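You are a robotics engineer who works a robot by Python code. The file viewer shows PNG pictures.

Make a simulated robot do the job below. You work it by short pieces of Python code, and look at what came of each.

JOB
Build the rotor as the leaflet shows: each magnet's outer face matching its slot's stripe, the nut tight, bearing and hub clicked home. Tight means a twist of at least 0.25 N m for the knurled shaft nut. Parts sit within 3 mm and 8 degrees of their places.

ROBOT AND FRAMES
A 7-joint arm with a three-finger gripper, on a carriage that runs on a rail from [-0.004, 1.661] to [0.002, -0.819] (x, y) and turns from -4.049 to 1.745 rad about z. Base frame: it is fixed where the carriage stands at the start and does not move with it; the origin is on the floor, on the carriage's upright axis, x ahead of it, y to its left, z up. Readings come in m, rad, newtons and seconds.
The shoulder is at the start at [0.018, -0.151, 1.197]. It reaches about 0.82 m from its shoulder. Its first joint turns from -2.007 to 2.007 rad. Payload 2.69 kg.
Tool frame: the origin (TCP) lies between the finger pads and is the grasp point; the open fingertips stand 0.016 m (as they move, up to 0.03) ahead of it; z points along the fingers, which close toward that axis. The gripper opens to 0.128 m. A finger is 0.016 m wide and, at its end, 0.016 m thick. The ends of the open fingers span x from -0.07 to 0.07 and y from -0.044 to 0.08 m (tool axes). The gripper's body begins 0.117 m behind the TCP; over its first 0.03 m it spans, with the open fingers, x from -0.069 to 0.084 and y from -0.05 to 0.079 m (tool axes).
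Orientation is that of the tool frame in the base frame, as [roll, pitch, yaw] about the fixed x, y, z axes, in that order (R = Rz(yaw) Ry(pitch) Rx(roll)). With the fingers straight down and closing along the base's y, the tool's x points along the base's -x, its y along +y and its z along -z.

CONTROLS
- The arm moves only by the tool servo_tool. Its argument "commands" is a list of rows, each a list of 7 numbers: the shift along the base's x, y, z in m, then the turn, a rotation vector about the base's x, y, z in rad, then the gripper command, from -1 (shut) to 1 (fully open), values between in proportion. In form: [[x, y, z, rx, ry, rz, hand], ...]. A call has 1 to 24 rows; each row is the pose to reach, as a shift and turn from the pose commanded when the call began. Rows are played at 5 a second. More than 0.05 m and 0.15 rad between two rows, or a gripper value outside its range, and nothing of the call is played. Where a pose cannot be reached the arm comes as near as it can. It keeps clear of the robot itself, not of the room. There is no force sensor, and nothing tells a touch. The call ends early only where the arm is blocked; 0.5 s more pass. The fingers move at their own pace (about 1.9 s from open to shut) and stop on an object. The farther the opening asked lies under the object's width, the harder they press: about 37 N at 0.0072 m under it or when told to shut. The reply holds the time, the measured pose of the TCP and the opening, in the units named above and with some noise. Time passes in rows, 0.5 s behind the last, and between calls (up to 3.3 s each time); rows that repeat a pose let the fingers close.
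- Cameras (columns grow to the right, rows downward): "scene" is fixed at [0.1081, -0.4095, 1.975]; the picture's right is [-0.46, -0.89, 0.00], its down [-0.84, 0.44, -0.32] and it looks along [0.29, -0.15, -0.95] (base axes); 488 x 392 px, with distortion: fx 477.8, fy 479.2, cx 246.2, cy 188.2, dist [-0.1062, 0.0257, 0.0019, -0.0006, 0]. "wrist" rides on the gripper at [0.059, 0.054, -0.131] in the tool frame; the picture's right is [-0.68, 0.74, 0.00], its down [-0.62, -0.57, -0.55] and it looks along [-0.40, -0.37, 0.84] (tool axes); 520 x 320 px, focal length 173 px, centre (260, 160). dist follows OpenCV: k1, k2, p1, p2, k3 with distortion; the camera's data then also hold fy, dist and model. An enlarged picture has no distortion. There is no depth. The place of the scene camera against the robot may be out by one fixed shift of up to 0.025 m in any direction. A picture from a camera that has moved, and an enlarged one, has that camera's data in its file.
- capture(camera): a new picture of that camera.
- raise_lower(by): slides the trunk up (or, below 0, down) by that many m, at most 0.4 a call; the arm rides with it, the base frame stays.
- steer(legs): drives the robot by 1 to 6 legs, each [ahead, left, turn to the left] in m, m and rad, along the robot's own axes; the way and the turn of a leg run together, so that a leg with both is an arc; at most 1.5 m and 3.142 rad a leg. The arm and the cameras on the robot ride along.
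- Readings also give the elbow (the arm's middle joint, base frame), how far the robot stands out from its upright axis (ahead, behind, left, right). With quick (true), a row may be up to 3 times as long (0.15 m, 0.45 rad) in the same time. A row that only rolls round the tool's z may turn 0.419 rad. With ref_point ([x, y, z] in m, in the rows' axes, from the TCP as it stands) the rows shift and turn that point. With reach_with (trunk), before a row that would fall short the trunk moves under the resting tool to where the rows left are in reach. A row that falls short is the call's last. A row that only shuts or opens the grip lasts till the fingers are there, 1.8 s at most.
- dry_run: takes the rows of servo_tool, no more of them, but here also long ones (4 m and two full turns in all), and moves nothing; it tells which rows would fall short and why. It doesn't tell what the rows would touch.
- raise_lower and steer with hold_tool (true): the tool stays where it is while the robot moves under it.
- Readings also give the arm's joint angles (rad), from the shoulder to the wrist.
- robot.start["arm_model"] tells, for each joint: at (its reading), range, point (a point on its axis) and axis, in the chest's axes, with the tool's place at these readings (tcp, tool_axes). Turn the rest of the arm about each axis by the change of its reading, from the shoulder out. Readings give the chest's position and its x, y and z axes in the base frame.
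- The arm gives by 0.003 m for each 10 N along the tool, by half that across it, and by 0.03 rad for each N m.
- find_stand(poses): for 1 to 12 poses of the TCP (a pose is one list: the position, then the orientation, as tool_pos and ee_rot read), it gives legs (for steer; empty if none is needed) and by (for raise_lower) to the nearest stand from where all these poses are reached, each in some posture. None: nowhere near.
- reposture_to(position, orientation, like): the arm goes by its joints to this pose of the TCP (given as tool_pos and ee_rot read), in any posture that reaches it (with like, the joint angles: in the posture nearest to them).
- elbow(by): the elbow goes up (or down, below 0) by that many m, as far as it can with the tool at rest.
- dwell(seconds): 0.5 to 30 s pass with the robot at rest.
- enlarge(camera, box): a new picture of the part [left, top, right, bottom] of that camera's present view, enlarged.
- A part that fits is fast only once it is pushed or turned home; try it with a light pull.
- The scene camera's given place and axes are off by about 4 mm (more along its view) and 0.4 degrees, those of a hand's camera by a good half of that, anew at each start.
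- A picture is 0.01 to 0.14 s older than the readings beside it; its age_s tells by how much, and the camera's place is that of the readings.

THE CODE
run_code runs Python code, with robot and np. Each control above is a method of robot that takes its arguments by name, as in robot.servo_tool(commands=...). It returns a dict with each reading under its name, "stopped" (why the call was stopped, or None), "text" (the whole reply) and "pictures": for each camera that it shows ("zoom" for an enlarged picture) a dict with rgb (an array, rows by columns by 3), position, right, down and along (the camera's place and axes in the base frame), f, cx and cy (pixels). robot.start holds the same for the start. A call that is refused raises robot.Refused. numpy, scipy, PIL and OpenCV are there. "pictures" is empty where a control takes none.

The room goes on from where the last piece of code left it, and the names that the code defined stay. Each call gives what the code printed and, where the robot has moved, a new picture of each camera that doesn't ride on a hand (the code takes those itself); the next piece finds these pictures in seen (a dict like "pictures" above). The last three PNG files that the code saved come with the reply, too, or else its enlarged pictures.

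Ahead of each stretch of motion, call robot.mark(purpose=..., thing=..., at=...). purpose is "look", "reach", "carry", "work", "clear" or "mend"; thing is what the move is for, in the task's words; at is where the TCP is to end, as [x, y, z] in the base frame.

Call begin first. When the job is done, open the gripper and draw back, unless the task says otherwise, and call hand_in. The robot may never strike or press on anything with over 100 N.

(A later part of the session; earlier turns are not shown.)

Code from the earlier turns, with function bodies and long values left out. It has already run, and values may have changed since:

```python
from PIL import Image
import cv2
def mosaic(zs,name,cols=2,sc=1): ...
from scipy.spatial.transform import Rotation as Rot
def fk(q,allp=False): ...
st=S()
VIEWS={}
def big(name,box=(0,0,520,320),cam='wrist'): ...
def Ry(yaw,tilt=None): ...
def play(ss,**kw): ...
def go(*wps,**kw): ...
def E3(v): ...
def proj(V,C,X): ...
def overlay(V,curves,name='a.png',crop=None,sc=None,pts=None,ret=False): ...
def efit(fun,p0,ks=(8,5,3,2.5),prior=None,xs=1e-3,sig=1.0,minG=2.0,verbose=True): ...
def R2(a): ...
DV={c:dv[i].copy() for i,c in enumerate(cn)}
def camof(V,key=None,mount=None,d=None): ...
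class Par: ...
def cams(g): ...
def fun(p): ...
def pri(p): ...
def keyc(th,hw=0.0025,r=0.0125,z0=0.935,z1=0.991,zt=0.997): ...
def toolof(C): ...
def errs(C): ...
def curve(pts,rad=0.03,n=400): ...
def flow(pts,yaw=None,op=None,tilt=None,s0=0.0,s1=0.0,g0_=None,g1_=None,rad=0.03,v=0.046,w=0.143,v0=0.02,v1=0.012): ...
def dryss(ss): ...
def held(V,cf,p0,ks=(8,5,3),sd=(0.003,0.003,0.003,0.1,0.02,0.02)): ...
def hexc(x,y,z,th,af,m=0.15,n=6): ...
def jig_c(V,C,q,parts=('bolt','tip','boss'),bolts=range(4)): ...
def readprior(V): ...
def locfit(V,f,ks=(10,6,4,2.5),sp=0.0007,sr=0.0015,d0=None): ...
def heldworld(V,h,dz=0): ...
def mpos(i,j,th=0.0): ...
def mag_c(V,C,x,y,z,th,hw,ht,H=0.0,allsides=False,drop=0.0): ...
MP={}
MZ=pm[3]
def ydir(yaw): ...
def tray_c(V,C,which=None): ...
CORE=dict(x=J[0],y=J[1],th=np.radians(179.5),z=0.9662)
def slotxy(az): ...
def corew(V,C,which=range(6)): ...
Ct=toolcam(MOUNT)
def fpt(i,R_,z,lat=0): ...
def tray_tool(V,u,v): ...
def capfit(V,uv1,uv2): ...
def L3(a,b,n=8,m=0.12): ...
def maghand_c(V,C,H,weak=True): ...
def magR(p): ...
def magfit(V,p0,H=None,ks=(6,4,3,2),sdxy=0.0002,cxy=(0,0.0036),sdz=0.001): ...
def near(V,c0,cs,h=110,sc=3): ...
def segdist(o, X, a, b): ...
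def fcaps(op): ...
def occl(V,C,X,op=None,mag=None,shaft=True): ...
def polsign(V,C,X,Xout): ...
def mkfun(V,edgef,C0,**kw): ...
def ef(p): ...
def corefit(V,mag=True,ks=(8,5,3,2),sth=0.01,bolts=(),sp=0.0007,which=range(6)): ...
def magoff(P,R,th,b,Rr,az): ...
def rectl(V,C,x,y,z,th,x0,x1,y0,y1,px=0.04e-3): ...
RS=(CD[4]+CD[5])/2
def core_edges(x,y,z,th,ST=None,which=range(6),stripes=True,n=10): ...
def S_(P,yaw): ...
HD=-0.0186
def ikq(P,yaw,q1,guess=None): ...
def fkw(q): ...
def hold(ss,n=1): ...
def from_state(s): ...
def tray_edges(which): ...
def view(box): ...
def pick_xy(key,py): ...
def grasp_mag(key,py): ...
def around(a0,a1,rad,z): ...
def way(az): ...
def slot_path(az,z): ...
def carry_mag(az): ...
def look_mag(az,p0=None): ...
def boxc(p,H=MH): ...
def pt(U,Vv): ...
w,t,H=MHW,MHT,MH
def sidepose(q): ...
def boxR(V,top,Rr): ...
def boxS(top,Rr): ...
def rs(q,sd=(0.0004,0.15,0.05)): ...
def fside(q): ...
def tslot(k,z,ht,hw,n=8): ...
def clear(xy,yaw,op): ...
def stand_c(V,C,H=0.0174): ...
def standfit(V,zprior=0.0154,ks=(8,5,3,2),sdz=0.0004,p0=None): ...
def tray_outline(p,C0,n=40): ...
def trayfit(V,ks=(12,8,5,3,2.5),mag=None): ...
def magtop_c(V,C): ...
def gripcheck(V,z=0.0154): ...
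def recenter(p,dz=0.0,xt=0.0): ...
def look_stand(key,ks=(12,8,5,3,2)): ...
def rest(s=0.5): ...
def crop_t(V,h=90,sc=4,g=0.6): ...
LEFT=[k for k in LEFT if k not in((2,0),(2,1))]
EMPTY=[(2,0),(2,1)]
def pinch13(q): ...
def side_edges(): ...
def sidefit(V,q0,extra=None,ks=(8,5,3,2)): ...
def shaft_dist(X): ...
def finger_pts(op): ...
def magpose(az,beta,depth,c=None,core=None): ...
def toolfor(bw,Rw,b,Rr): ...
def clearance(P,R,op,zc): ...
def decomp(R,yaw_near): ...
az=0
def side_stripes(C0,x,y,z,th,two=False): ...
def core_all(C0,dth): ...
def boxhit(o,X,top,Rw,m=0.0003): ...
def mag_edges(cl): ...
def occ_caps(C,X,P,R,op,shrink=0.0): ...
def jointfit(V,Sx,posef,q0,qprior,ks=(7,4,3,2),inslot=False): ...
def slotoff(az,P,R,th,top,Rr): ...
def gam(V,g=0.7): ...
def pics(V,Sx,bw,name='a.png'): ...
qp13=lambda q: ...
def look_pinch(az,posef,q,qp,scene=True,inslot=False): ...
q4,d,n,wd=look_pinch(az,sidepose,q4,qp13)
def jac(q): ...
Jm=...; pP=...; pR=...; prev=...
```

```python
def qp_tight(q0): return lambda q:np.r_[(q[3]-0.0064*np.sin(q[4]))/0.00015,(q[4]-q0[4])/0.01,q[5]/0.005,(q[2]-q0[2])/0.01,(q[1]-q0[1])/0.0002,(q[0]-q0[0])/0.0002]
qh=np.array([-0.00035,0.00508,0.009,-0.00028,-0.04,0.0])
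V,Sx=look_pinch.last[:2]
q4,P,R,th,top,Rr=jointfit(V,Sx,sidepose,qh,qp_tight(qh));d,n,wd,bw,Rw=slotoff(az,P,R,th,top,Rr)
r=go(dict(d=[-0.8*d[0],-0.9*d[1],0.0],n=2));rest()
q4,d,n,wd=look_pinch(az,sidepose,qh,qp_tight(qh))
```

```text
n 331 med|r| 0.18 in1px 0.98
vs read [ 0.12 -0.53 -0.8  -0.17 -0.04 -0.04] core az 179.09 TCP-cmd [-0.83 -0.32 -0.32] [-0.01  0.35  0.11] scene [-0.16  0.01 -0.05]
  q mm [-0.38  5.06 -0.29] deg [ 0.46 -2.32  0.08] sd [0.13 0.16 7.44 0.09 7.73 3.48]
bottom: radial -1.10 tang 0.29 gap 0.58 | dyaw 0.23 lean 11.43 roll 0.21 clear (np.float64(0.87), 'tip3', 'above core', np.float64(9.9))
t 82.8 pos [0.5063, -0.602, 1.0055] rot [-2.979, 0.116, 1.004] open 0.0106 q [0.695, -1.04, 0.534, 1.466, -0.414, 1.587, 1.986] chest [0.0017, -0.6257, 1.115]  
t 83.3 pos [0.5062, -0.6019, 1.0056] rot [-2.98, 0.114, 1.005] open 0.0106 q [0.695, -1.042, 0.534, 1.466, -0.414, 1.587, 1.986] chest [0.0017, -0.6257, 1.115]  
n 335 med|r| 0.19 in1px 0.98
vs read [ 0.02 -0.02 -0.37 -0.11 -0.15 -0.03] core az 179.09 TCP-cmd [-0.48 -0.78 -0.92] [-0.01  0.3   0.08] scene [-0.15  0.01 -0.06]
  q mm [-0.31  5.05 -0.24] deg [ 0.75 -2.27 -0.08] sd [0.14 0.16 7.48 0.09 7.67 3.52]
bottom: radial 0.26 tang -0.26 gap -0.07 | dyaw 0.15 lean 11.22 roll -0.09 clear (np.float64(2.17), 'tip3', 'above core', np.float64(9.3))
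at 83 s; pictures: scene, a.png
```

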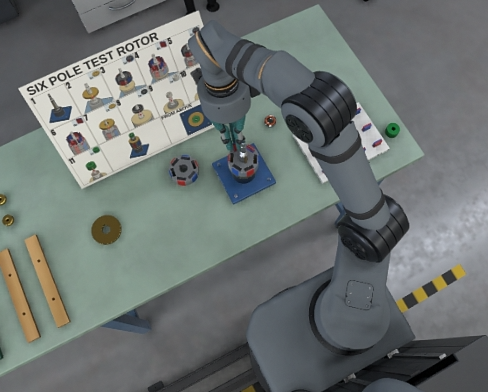

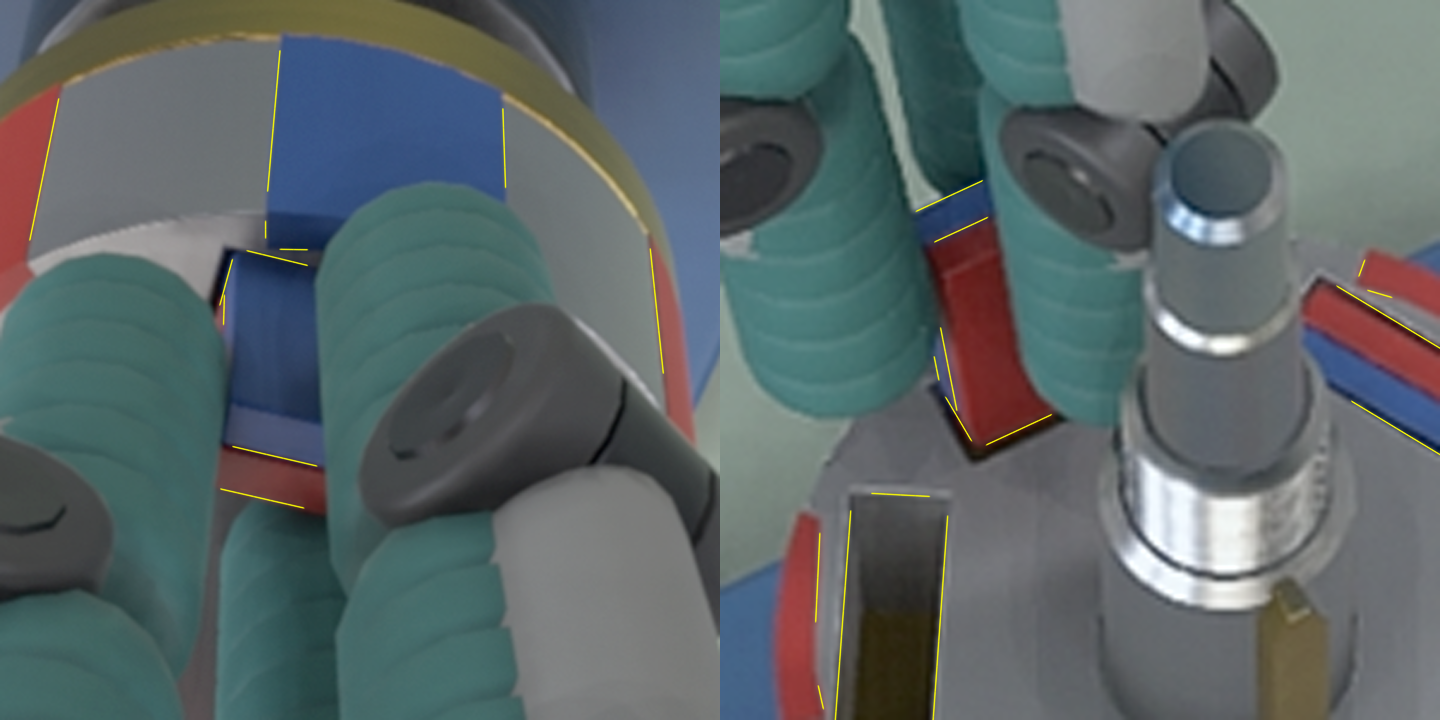

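```python
r=go(dict(d=-0.0002*n+[0,0,-0.0016],n=2),dict(d=-0.0005*n+[0,0,-0.0028],n=2));rest()
q4,d,n,wd=look_pinch(az,sidepose,qh,lambda q:qp_tight(qh)(q)/4,inslot=True)
```

```text
t 84.4 pos [0.5071, -0.6013, 1.0023] rot [-2.979, 0.116, 1.002] open 0.0105 q [0.696, -1.044, 0.541, 1.471, -0.408, 1.574, 1.991] chest [0.0014, -0.6257, 1.115]  
t 84.9 pos [0.5072, -0.6013, 1.0023] rot [-2.979, 0.116, 1.002] open 0.0108 q [0.696, -1.044, 0.541, 1.471, -0.408, 1.576, 1.991] chest [0.0014, -0.6257, 1.115]  
n 296 med|r| 0.19 in1px 1.00
vs read [-0.36 -0.12 -0.2  -0.09  0.02  0.17] core az 179.09 TCP-cmd [-0.04 -0.68  0.26] [-0.03  0.41  0.03] scene [-0.14  0.   -0.09]
  q mm [-0.37  4.98 -0.37] deg [ 0.19 -2.14  0.6 ] sd [ 0.29  0.35 21.42  0.22 21.64 16.87]
bottom: radial -0.44 tang -0.40 gap -3.26 | dyaw -0.04 lean 12.00 roll 0.48 clear (np.float64(1.78), 'tip3', 'above core', np.float64(6.1))
at 85 s; pictures: scene, a.png
```

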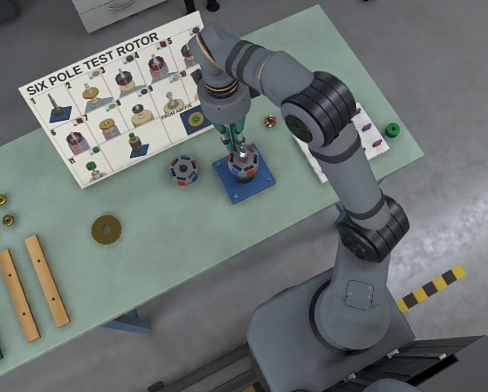

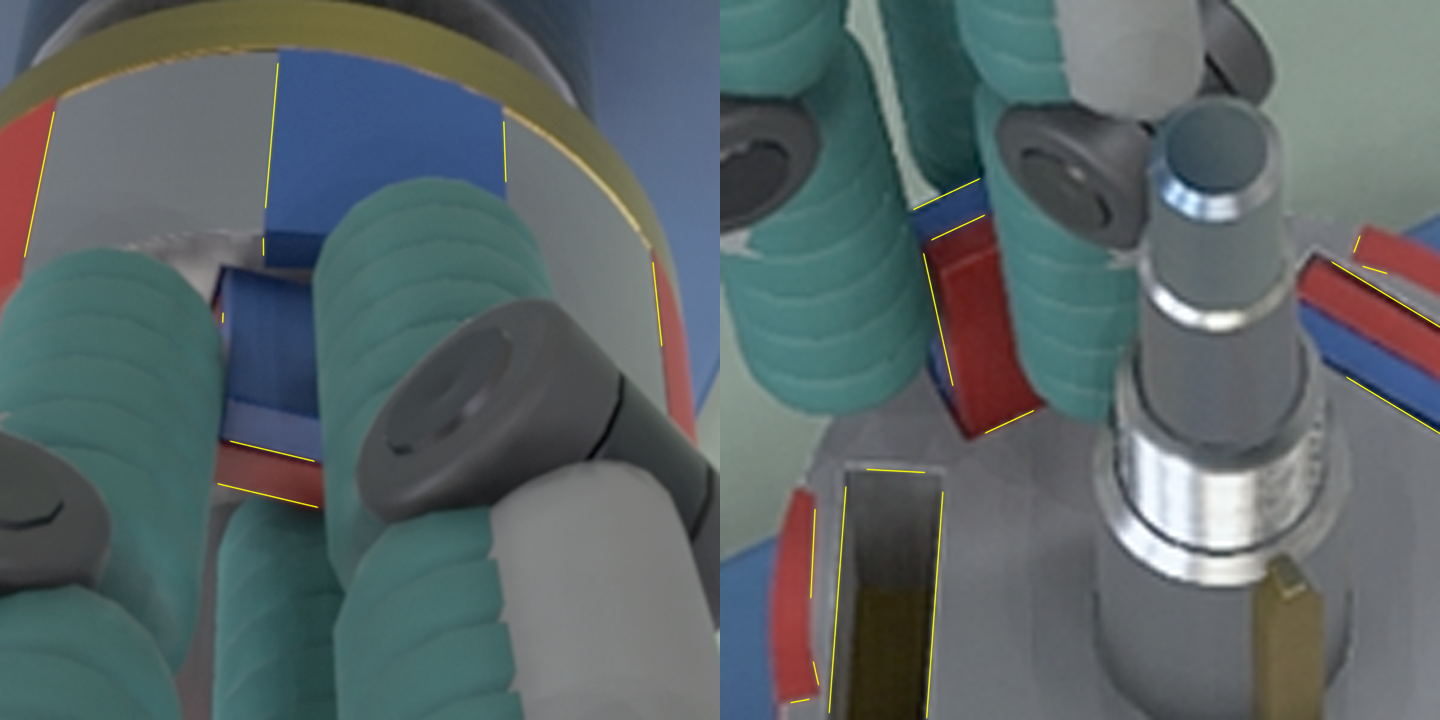

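```python
robot.mark(purpose='clear',thing='magnet',at=(st.P+[0.02,0,0.02]).tolist())
r=go(dict(op=0.0142));rest()
V=view((205,100,305,192));Sx=big('sx',(205,125,286,190),'scene')
mosaic([near(gam(V),proj(V,camof(V,d=readprior(V)),bw)[0],[],h=150,sc=2.4),near(gam(Sx),proj(Sx,camof(Sx,d=DV['s']),bw)[0],[],h=75,sc=4.8)],'a.png',2)
```

```text
t 85.4 pos [0.5072, -0.6008, 1.0015] rot [-2.988, 0.114, 1.002] open 0.0142 q [0.7, -1.052, 0.536, 1.478, -0.41, 1.564, 2.002] chest [0.0018, -0.6256, 1.115]  
t 85.9 pos [0.5069, -0.601, 1.0016] rot [-2.988, 0.114, 1.002] open 0.0142 q [0.7, -1.052, 0.534, 1.478, -0.408, 1.564, 2.002] chest [0.0018, -0.6257, 1.115]
at 86 s; pictures: scene, a.png
```

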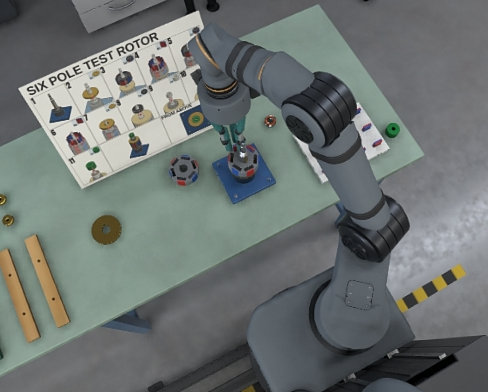

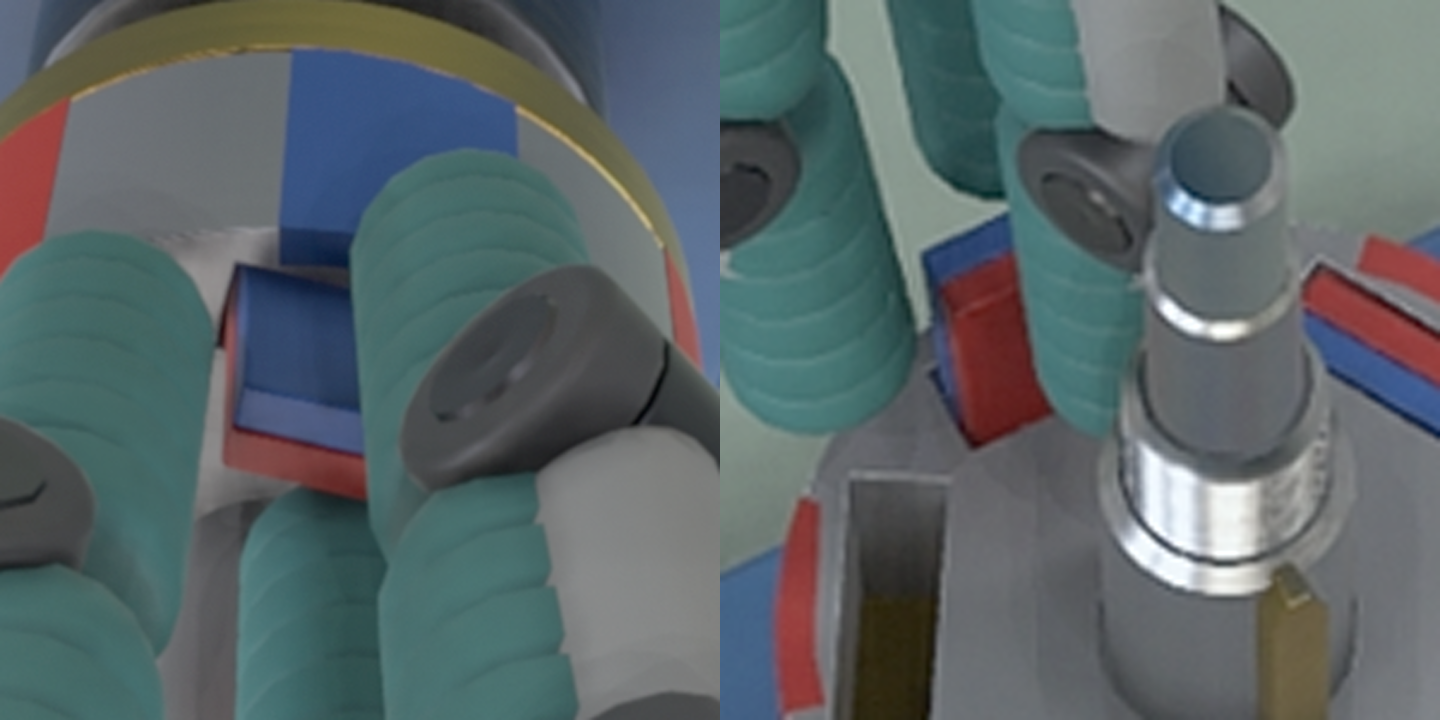

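```python
m0=readprior(V);P0,R0=toolof(camof(V,d=m0))
def worldmag(q,az=0):
    """q: tang, depth, roll, radial, dyaw, lean of the magnet, bottom centre"""
    a=CORE['th']-np.pi+np.radians(az);n=np.array([np.cos(a),np.sin(a),0]);wd=np.array([-n[1],n[0],0])
    Rw=np.array([n,wd,[0,0,1.]]).T@E3([q[2],q[5],q[4]]);bw=np.r_[CORE['x'],CORE['y'],CORE['z']-q[1]]+n*(RS+q[3])+wd*q[0]
    return bw+Rw[:,2]*H,Rw
def posef(q):
    tw,Rw=worldmag(q);return R0.T@(tw-P0),R0.T@Rw
qs0=np.array([-0.0004,0.0065,0,-0.0006,0,0.17])
qs,P,R,th,top,Rr=jointfit(V,Sx,posef,qs0,lambda q:(q-qs0)/np.array([0.001,0.003,0.05,0.001,0.03,0.06]),inslot=True,ks=(10,7,4,3,2))
d,n,wd,bw,Rw=slotoff(az,P,R,th,top,Rr);pics(V,Sx,bw)
X,rad,nm=finger_pts(0.0142);Xl=(X-top)@Rr;dd=np.linalg.norm(np.maximum(np.abs(Xl+[0,0,H/2])-[t,w,H/2],0),axis=1)-rad
for k in ('tip1','tip2','tip3'): print(k,dd[nm==k].min()*1e3)
```

```text
n 312 med|r| 0.21 in1px 0.94
vs read [-0.52  0.13  0.06  0.11  0.08  0.14] core az 179.06 TCP-cmd [ 0.04 -0.65  0.14] [-0.19 -0.1   0.1 ] scene [-0.13  0.   -0.08]
  q mm [ 0.06  6.46 -1.41] deg [-0.06 -0.62 11.8 ] sd [ 0.22  0.43 12.14  0.6  17.19 25.3 ]
bottom: radial -1.94 tang 0.23 gap -6.39 | dyaw -0.53 lean 11.81 roll 0.01 clear (np.float64(0.5), 'tip3', 'above core', np.float64(5.3))
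tip1 3.0427892464724837
tip2 1.5891773154640687
tip3 0.051337765026329
at 86 s; pictures: a.png
```

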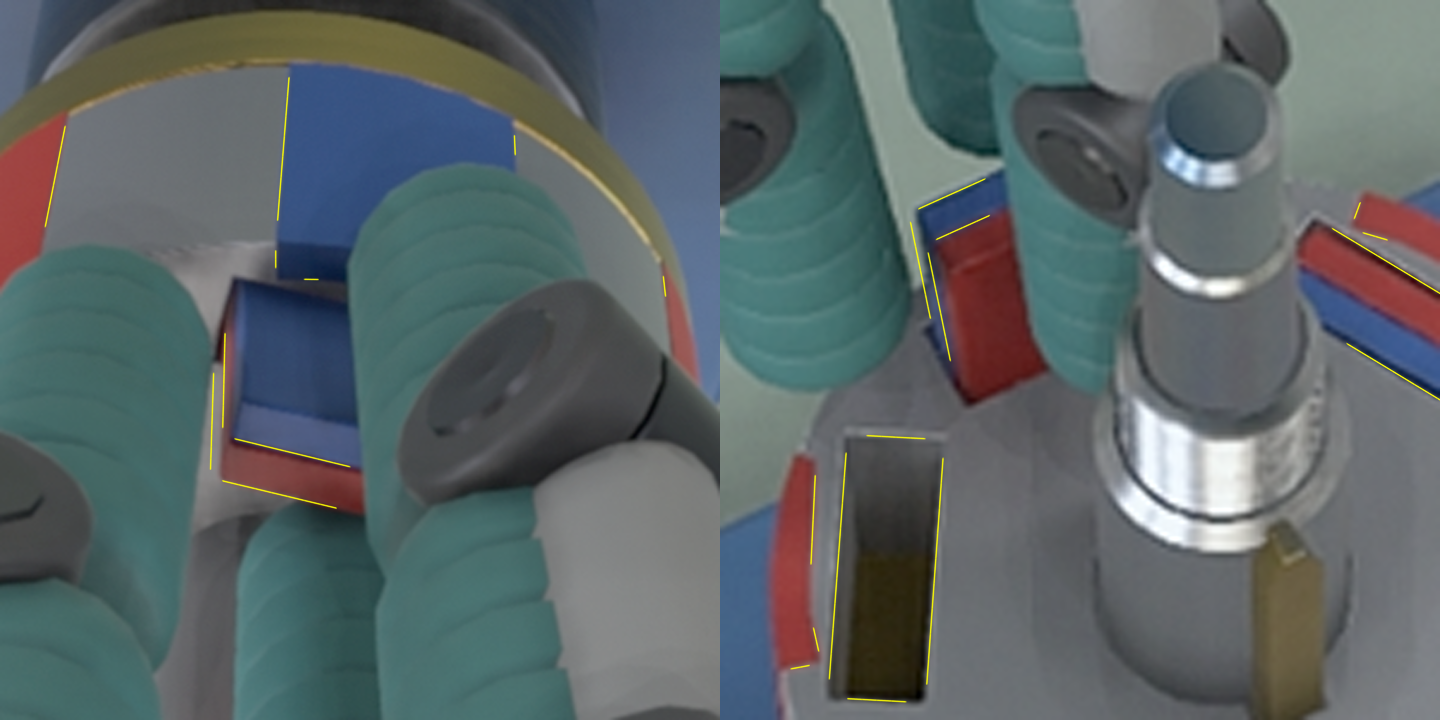

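```python
r=go(dict(d=0.0005*n+[0,0,0.006],n=2),dict(d=0.003*n+[0,0,0.016],n=2))
V=view((205,100,305,192));Sx=big('sx',(205,125,286,190),'scene')
mosaic([near(gam(V),proj(V,camof(V,d=readprior(V)),bw)[0],[],h=150,sc=2.4),near(gam(Sx),proj(Sx,camof(Sx,d=DV['s']),bw)[0],[],h=75,sc=4.8)],'a.png',2)
```

```text
t 87.1 pos [0.5095, -0.6028, 1.0234] rot [-2.988, 0.114, 1.0] open 0.0142 q [0.663, -1.005, 0.51, 1.431, -0.45, 1.66, 1.958] chest [0.0015, -0.6258, 1.115]
at 87 s; pictures: scene, a.png
```

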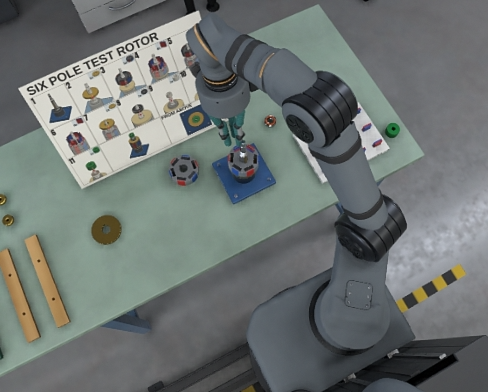

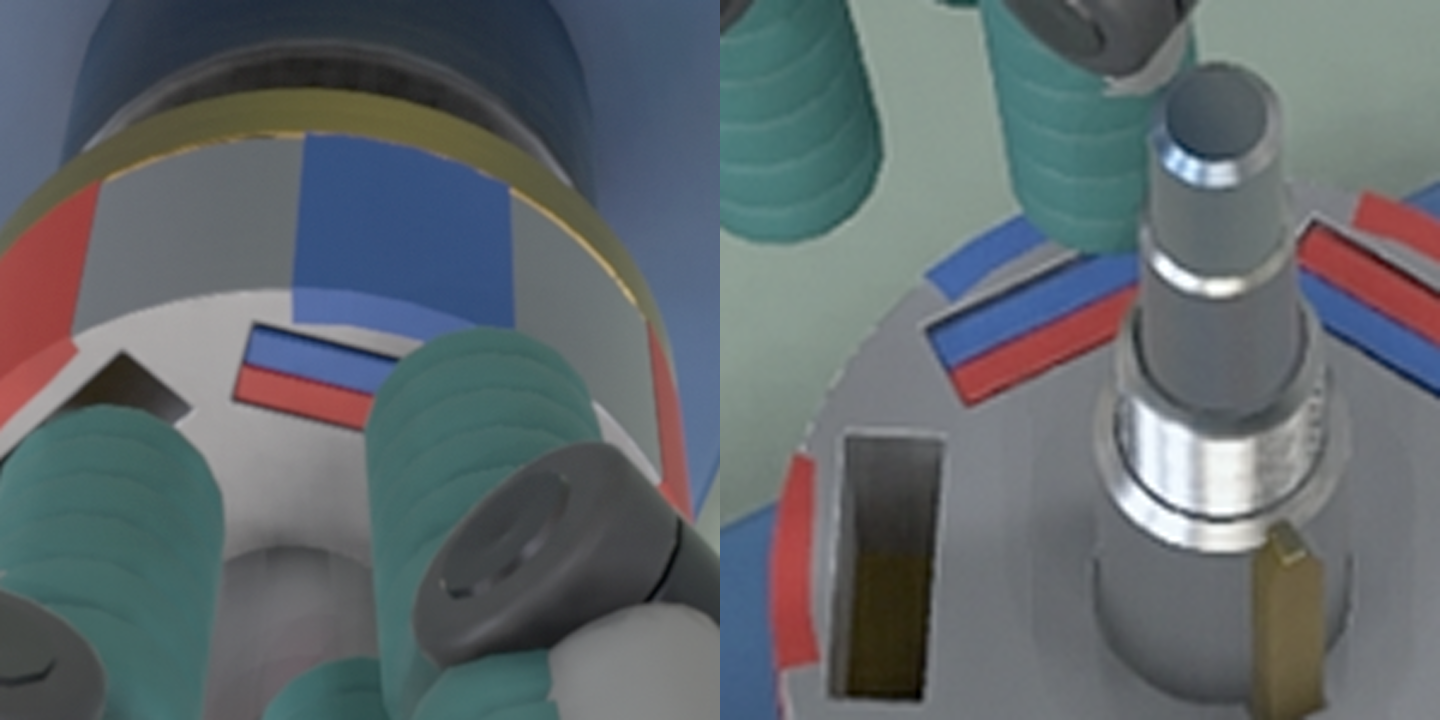

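```python
CORE['th']=np.radians(179.08);FILLED=[-60,0]
D30=np.array([np.cos(np.pi/6),np.sin(np.pi/6),0])
def pinch(opt):
    a0=np.radians(120 if opt==1 else 300);sg=1 if opt==1 else -1
    def posef(q):
        """q: s, top above pad centre, roll, shift along normal, azimuth offset, pitch"""
        n=np.array([np.cos(a0+q[4]),np.sin(a0+q[4]),0]);up=np.array([0,0,-1.]);Rr=np.array([n,np.cross(up,n),up]).T@E3([q[2],q[5],0])
        return 0.0064*D30+[0,0,0.0199]+Rr@np.array([q[3],sg*q[0],q[1]]),Rr
    return posef
for az_,opt,s_,beta,zc in [(60,1,0.0015,11,0.9662),(60,1,0.004,10,0.9662),(180,2,0.0075,14,0.9662),(180,2,0.0075,12,0.9662),(180,2,0.006,14,0.9662),(60,1,0.002,4,0.9912),(60,1,0.002,6,0.9912),(180,2,0.002,6,0.9912)]:
    top,Rr=pinch(opt)([s_,0.0045,0,0,0,0]);b=top-Rr[:,2]*H;co=dict(CORE,z=zc)
    P,R=toolfor(*magpose(az_,beta,0.0035 if zc<0.98 else 0.007,core=co),b,Rr);print(az_,s_,beta,zc,clearance(P,R,0.0108,zc),clearance(P,R,0.0138,zc)[:2],decomp(R,60)[0].round(1))
PY=30.1
def grasp_pose(key,s_): return np.r_[MP[key][:2]-(0.0064+s_)*ydir(PY+60),MZ+0.0154]
def leave_path(az,z):
    return [p for p in slot_path(az,z)[::-1]]
def to_magnet(key,s_,az_from,first=None):
    G=grasp_pose(key,s_);robot.mark(purpose='reach',thing='magnet',at=G.tolist())
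    z=max(CORE['z']+0.062,st.P[2]+0.003)
    pts=(leave_path(az_from,z) if first is None else first)+[[*G[:2],0.985],G+[0,0,0.0008]]
    ss=flow(pts,yaw=PY,tilt=[0,0,0],op=0.020,s0=0.03,s1=0.04,v0=0.012,v1=0.004,rad=0.03,v=0.04)
    dryss(ss);play(ss);rest();return G
def look_grasp(key):
    V=view((185,75,335,205));e=trayfit(V);P_,R_=toolof(camof(V));c=R_.T@(np.r_[MP[key][:2],MZ]-P_)
    print('magnet top in tool',(c*1e3).round(2),'s %.2f normal %.2f h %.2f'%((c@D30-0.0064)*1e3,c@[-0.5,0.866,0]*1e3,(0.0199-c[2])*1e3))
    look_grasp.V=V;return c,e
key=(1,0);G=to_magnet(key,0.003,0);c,e=look_grasp(key);overlay(look_grasp.V,trayfit.cs)
```

```text
60 0.0015 11 0.9662 (np.float64(1.18), 'tip2', 'above core', np.float64(6.1)) (np.float64(-0.21), 'tip2') 89.1
60 0.004 10 0.9662 (np.float64(1.18), 'tip2', 'above core', np.float64(6.4)) (np.float64(-0.29), 'tip2') 89.1
180 0.0075 14 0.9662 (np.float64(0.95), 'tip1', 'above core', np.float64(5.3)) (np.float64(-0.6), 'tip1') 29.1
180 0.0075 12 0.9662 (np.float64(0.37), 'tip1', 'above core', np.float64(5.8)) (np.float64(-1.17), 'tip1') 29.1
180 0.006 14 0.9662 (np.float64(0.28), 'tip1', 'above core', np.float64(5.3)) (np.float64(-1.26), 'tip1') 29.1
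60 0.002 4 0.9912 (np.float64(-1.22), 'knuckle2', 'above core', np.float64(4.3)) (np.float64(-2.58), 'knuckle2') 89.1
60 0.002 6 0.9912 (np.float64(0.68), 'knuckle2', 'above core', np.float64(3.8)) (np.float64(-0.68), 'knuckle2') 89.1
180 0.002 6 0.9912 (np.float64(0.68), 'knuckle1', 'above core', np.float64(3.8)) (np.float64(-0.68), 'knuckle1') 29.1
t 89.8 pos [0.433, -0.801, 0.9069] rot [-3.139, 0.002, 2.094] open 0.0191 q [1.295, -1.25, 0.483, 2.025, -0.199, 0.737, 0.799] chest [0.0017, -0.6257, 1.1161]  
t 90.3 pos [0.4331, -0.8009, 0.9072] rot [-3.14, 0.001, 2.094] open 0.0191 q [1.295, -1.25, 0.483, 2.025, -0.199, 0.737, 0.801] chest [0.0017, -0.6256, 1.1161]  
n 188 med|r| 0.25 in1px 0.98
vs readings [-0.71  0.93  0.8  -1.35 -0.09 -0.58] sd [0.05 0.06 0.07] TCP-cmd mm [ 0.45  1.71 -1.2 ] deg [-0.24  0.08 -0.13]
magnet top in tool [ 6.94  3.49 14.97] s 1.35 normal -0.44 h 4.93
a.png crop [0, 0, 900, 780] sc 1.41
at 90 s; pictures: scene, a.png
```

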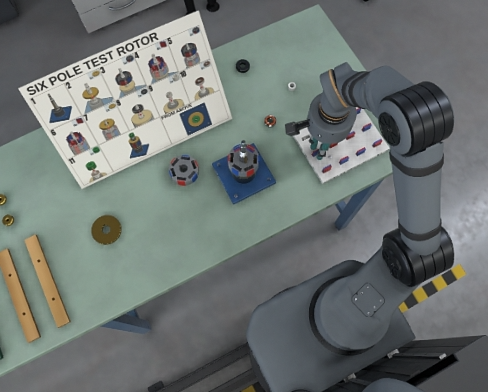

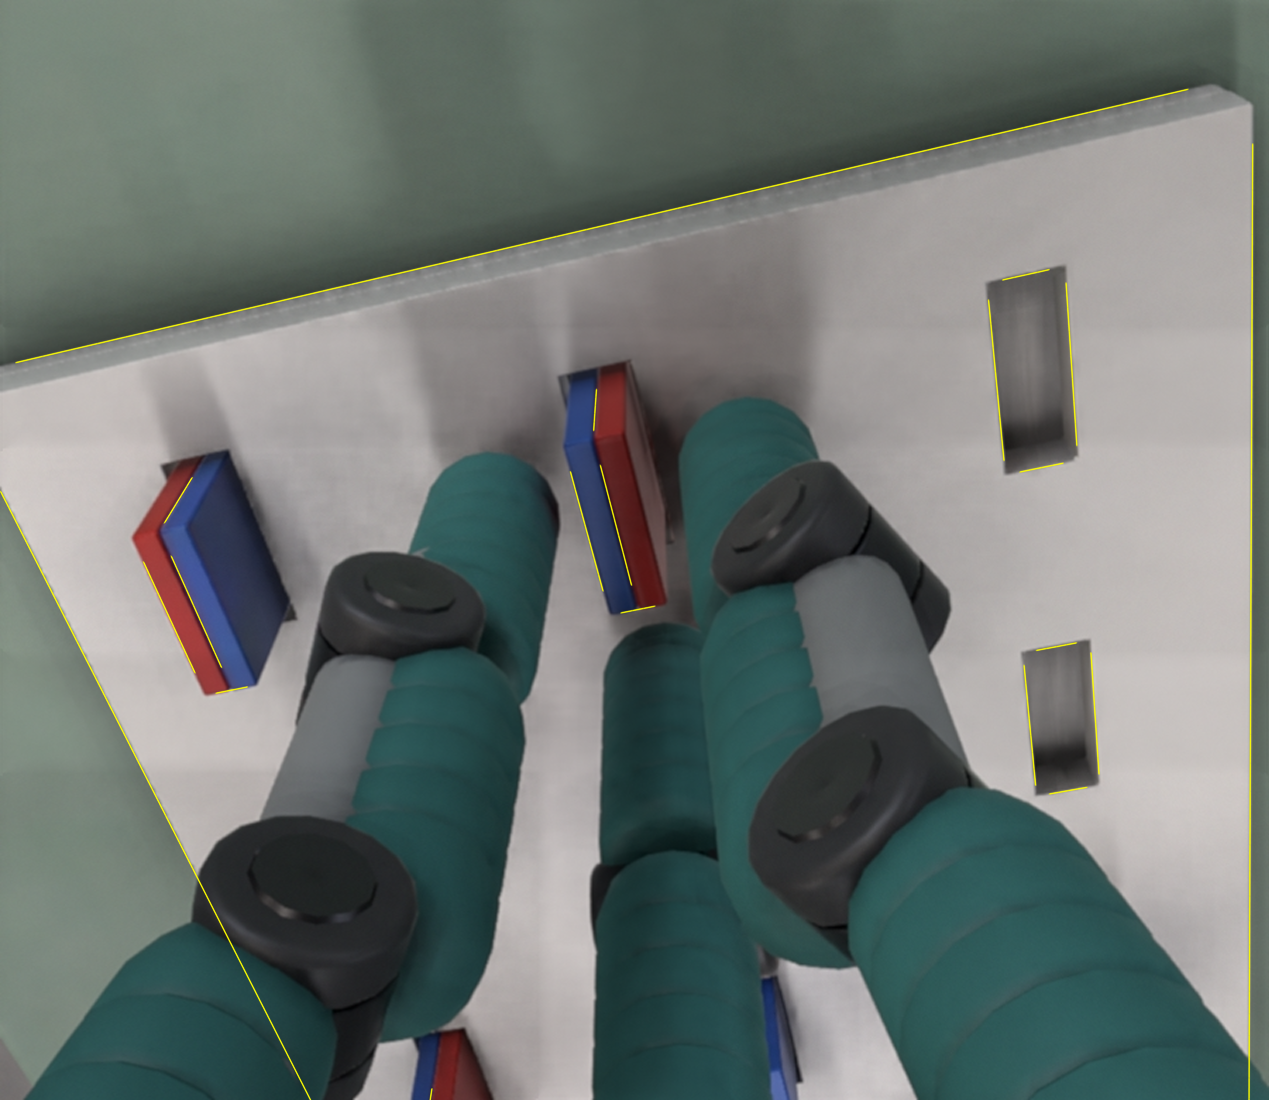

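```python
def handfit(V,posef,q0,qprior,zmin=None,ks=(7,4,3,2)):
    top0,Rr0=posef(q0);op=V['log']['opening'];ME=mag_edges(Rr0.T@(Ct[0]-top0));mm=[]
    for X in ME:
        Xt=X@Rr0.T+top0;ok=np.ones(len(X),bool)
        for a,b_,r_ in fcaps(op): ok&=segdist(Ct[0],Xt,a,b_)>r_-0.0004
        if zmin is not None: ok&=X[:,2]>zmin
        mm.append(ok)
    f=lambda q:[(V,proj(V,Ct,X@posef(q)[1].T+posef(q)[0]),m_) for X,m_ in zip(ME,mm) if m_.any()]
    q=efit(f,q0,ks=ks,prior=qprior,minG=1.0);print('  in hand: s,h,n',(q[[0,1,3]]*1e3).round(2),'roll,az,pitch',np.degrees(q[[2,4,5]]).round(2),'sd',(efit.sd*1e3).round(2))
    handfit.im=near(gam(V),proj(V,Ct,[0.005,0.004,0.025])[0],[c[1][c[2]] for c in f(q) if c[2].sum()>1],h=120,sc=3);return q
def qpin(q0,sd=(0.0006,0.0003,0.015,0.0002,0.03,0.015)): 
    m_=np.array([q0[0],q0[1],q0[2],0,q0[4],0]);return lambda q:(q-m_)/np.array(sd)
def close_pinch(key,c,opt):
    r=go(dict(op=0.007));assert 0.009<r['opening']<0.0125,r['opening']
    LEFT.remove(key);EMPTY.append(key)
    q0=np.array([c@D30-0.0064,0.0199-c[2]+0.0002,0,0,0,0]);V=view((222,112,305,165))
    return handfit(V,pinch(opt),q0,qpin(q0),zmin=-0.016)
def carry_pinch(az,opt,q,beta,out=0.0008,gap=0.0045):
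    q=q.copy();q[5]=0;q[3]=0;top,Rr=pinch(opt)(q);b=top-Rr[:,2]*H
    bw,Rw=magpose(az,beta,-gap);Ph,Rh_=toolfor(bw+np.r_[out*ydir(az),0],Rw,b,Rr);yawT,tiltT=decomp(Rh_,az+30 if opt==1 else az-150)
    robot.mark(purpose='carry',thing='magnet',at=(Ph-[0,0,0.008]).tolist())
    ss=[np.r_[st.P+[0,0,d],st.yaw,st.g,st.tilt] for d in (0.004,0.011)]
    with from_state(ss[-1]):
        ss+=flow([st.P+[0,0,0.05]]+slot_path(az,CORE['z']+0.068)+[Ph+np.r_[0.004*ydir(az),0.010],Ph],yaw=yawT,tilt=tiltT,s0=0.02,s1=0.03,v0=0.012,v1=0.003,rad=0.025,v=0.04)
    cl=min(clearance(s_[:3],Ry(s_[3],s_[5:8]),0.011,CORE['z'])[0] for s_ in ss[:-2]);print('path clearance',cl);assert cl>2
    dryss(ss);play(ss);rest()
az,opt=60,1
q=close_pinch(key,c,opt);mosaic([handfit.im],'b.png',1)
carry_pinch(az,opt,q,11)
qg=q.copy();q,d,n,wd=look_pinch(az,pinch(opt),qg,qpin(qg))
```

```text
t 91.1 pos [0.4331, -0.8009, 0.9072] rot [-3.14, 0.001, 2.094] open 0.0103 q [1.295, -1.25, 0.483, 2.025, -0.199, 0.737, 0.801] chest [0.0017, -0.6256, 1.1161]  
n 55 med|r| 0.19 in1px 0.96
  in hand: s,h,n [ 0.92  5.18 -0.08] roll,az,pitch [ 0.28 -0.52  0.17] sd [ 0.18  0.28 13.98  0.06  4.44  7.25]
path clearance 24.53
t 94.4 pos [0.4929, -0.5782, 1.0098] rot [-2.969, -0.091, 3.107] open 0.0103 q [0.667, -1.208, 0.482, 1.538, -0.552, 1.536, 0.136] chest [0.0015, -0.6256, 1.1162]  
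t 94.9 pos [0.4932, -0.5787, 1.0099] rot [-2.972, -0.09, 3.106] open 0.0103 q [0.667, -1.206, 0.482, 1.536, -0.55, 1.536, 0.134] chest [0.0017, -0.6257, 1.1162]  
n 472 med|r| 0.21 in1px 0.97
vs read [-0.6  -0.78  0.61 -0.06  0.47  0.09] core az 179.06 TCP-cmd [-1.54  1.33  0.98] [-0.02  0.06 -0.2 ] scene [-0.12  0.03 -0.1 ]
  q mm [ 0.99  5.41 -0.05] deg [ 0.33 -0.63  0.32] sd [0.12 0.21 6.34 0.04 3.75 3.08]
bottom: radial 1.03 tang 2.16 gap 5.75 | dyaw -0.06 lean 11.37 roll -0.12 clear (np.float64(2.84), 'tip2', 'above core', np.float64(14.5))
at 95 s; pictures: scene, b.png, a.png
```

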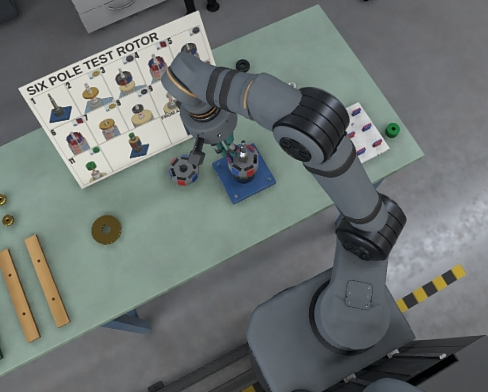

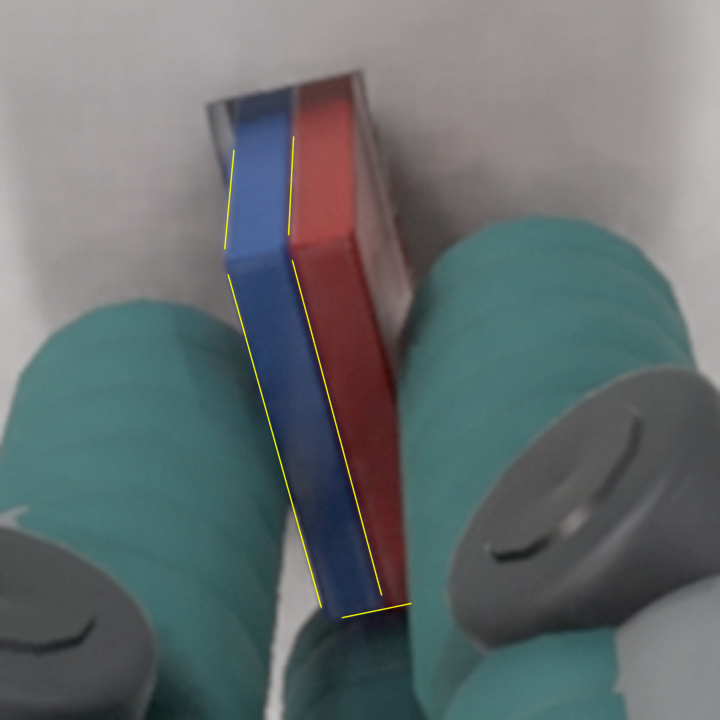

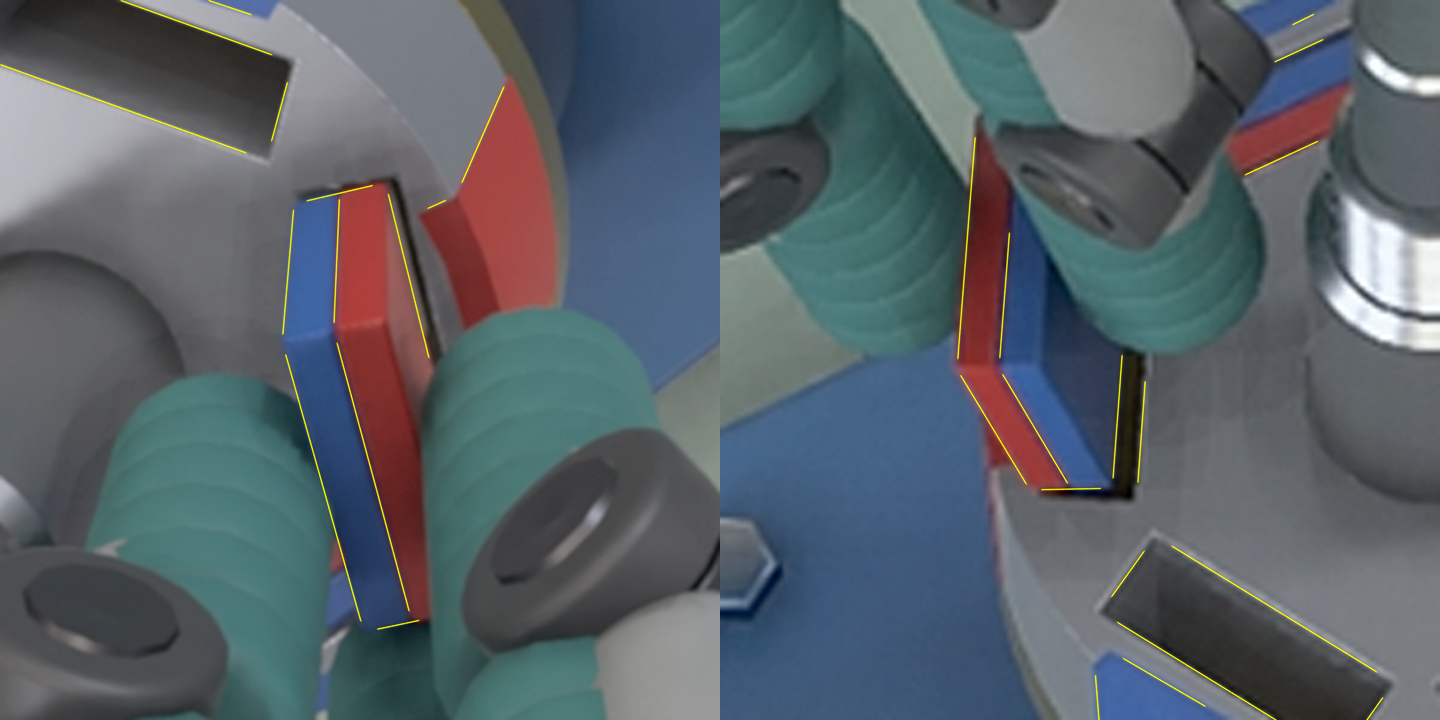

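```python
import inspect
import types
names=[k for k,v in list(globals().items()) if isinstance(v,types.FunctionType)]
go(dict(d=[-0.8*d[0],-0.8*d[1],0.002-d[2]],n=2));rest();q,d,n,wd=look_pinch(az,pinch(opt),qg,qpin(qg))
```

```text
t 95.5 pos [0.4969, -0.5823, 1.0059] rot [-2.971, -0.092, 3.103] open 0.0103 q [0.674, -1.206, 0.494, 1.539, -0.545, 1.518, 0.138] chest [0.0016, -0.6257, 1.1162]  
t 96.0 pos [0.4969, -0.5823, 1.0061] rot [-2.971, -0.091, 3.103] open 0.0103 q [0.674, -1.206, 0.492, 1.539, -0.545, 1.518, 0.138] chest [0.0017, -0.6256, 1.1162]  
n 481 med|r| 0.21 in1px 0.98
vs read [-0.87 -0.48 -0.15  0.36  0.35  0.5 ] core az 179.03 TCP-cmd [-0.74  0.87 -0.15] [-0.03  0.12 -0.26] scene [-0.1   0.01 -0.16]
  q mm [ 1.03  5.44 -0.04] deg [ 0.51 -0.67  0.16] sd [0.12 0.21 6.21 0.04 3.51 2.21]
bottom: radial 0.27 tang -0.33 gap 0.91 | dyaw -0.04 lean 11.26 roll -0.35 clear (np.float64(2.02), 'tip2', 'above core', np.float64(9.6))
at 96 s; pictures: scene, a.png
```

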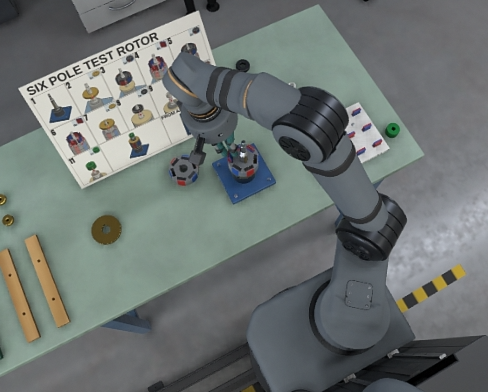

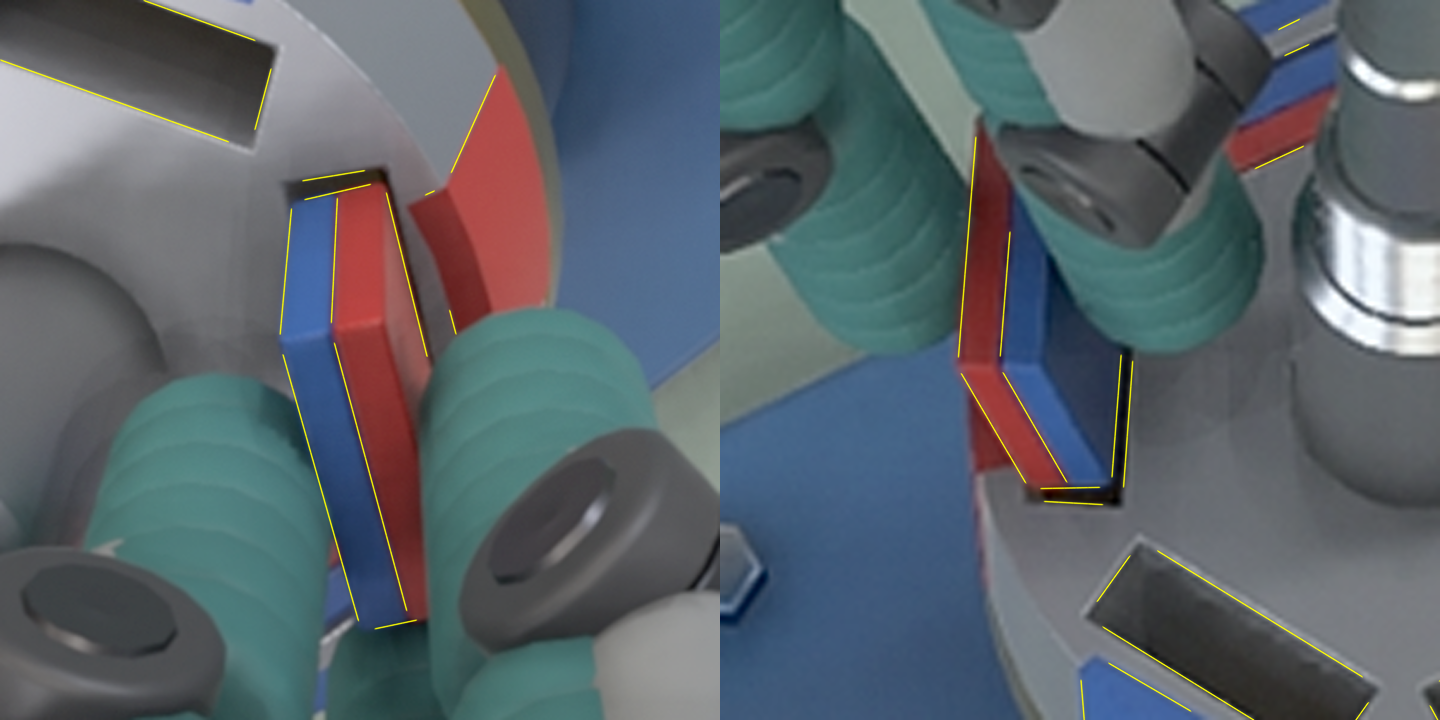

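```python
go(dict(d=-0.00035*n+0.0002*wd+[0,0,-0.002],n=2),dict(d=-0.0004*n+[0,0,-0.0026],n=2));rest();q,d,n,wd=look_pinch(az,pinch(opt),qg,qpin(qg),inslot=True)
```

```text
t 97.1 pos [0.4976, -0.5826, 1.001] rot [-2.972, -0.091, 3.106] open 0.0103 q [0.682, -1.213, 0.497, 1.552, -0.536, 1.496, 0.145] chest [0.0018, -0.6254, 1.1162]  
t 97.6 pos [0.4976, -0.5827, 1.0009] rot [-2.974, -0.091, 3.106] open 0.0103 q [0.684, -1.213, 0.497, 1.553, -0.536, 1.494, 0.147] chest [0.0018, -0.6253, 1.1162]  
n 438 med|r| 0.21 in1px 0.98
vs read [-1.62 -0.16  0.2   0.3   0.44  0.36] core az 178.66 TCP-cmd [-0.51  0.37 -0.25] [ 0.07  0.09 -0.18] scene [0.3  0.08 0.01]
  q mm [ 1.    5.39 -0.04] deg [ 0.42 -0.52  0.09] sd [ 0.12  0.21 11.29  0.04  3.98  4.87]
bottom: radial -0.72 tang -0.47 gap -3.86 | dyaw 0.25 lean 11.09 roll -0.20 clear (np.float64(1.0), 'tip2', 'above core', np.float64(5.0))
at 98 s; pictures: scene, a.png
```

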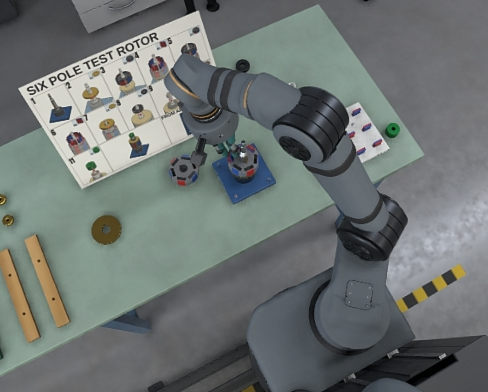

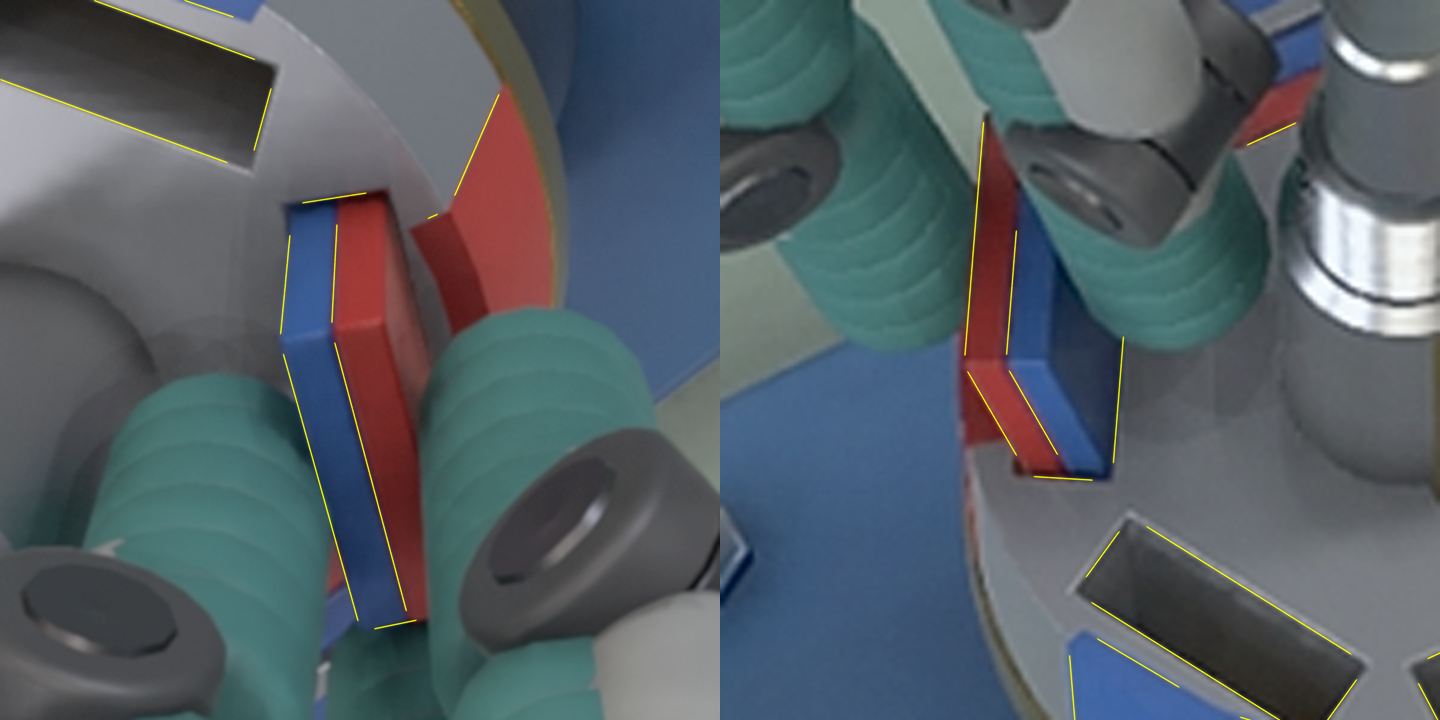

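```python
def let_go(n,op=0.0140):
    robot.mark(purpose='clear',thing='magnet',at=(st.P+0.0035*n+[0,0,0.022]).tolist())
    go(dict(op=op))
    go(dict(d=0.0005*n+[0,0,0.006],n=2),dict(d=0.003*n+[0,0,0.016],n=2))
    V=view((190,90,320,200));Sx=big('sx',(205,125,286,190),'scene')
    ims=[cv2.resize(gam(V),None,fx=720/V['rgb'].shape[0],fy=720/V['rgb'].shape[0]),cv2.resize(gam(Sx),None,fx=720/Sx['rgb'].shape[0],fy=720/Sx['rgb'].shape[0],interpolation=cv2.INTER_CUBIC)]
    Image.fromarray(np.hstack([i[:720] for i in ims])).save('a.png');return V
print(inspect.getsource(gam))
V=let_go(n)
```

```text
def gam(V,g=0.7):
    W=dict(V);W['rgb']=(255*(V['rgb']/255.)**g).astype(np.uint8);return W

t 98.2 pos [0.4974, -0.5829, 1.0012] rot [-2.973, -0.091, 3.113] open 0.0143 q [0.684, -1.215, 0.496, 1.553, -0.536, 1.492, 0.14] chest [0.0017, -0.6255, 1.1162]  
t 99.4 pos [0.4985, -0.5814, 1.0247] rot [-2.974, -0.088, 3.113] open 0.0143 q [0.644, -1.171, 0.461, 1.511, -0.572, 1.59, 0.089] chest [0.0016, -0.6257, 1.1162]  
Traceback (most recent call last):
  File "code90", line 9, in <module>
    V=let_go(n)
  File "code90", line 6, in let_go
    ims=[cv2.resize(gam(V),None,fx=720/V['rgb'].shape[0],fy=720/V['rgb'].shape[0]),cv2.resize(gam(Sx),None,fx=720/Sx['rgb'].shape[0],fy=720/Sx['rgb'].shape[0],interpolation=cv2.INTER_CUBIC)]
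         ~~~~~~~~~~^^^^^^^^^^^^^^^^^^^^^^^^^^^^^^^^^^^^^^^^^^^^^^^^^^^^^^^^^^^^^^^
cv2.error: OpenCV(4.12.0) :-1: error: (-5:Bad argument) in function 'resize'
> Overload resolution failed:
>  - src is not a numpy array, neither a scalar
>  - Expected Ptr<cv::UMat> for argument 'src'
at 99 s; pictures: scene, 590_zoom.png, 591_zoom.png, 592_zoom.png
```

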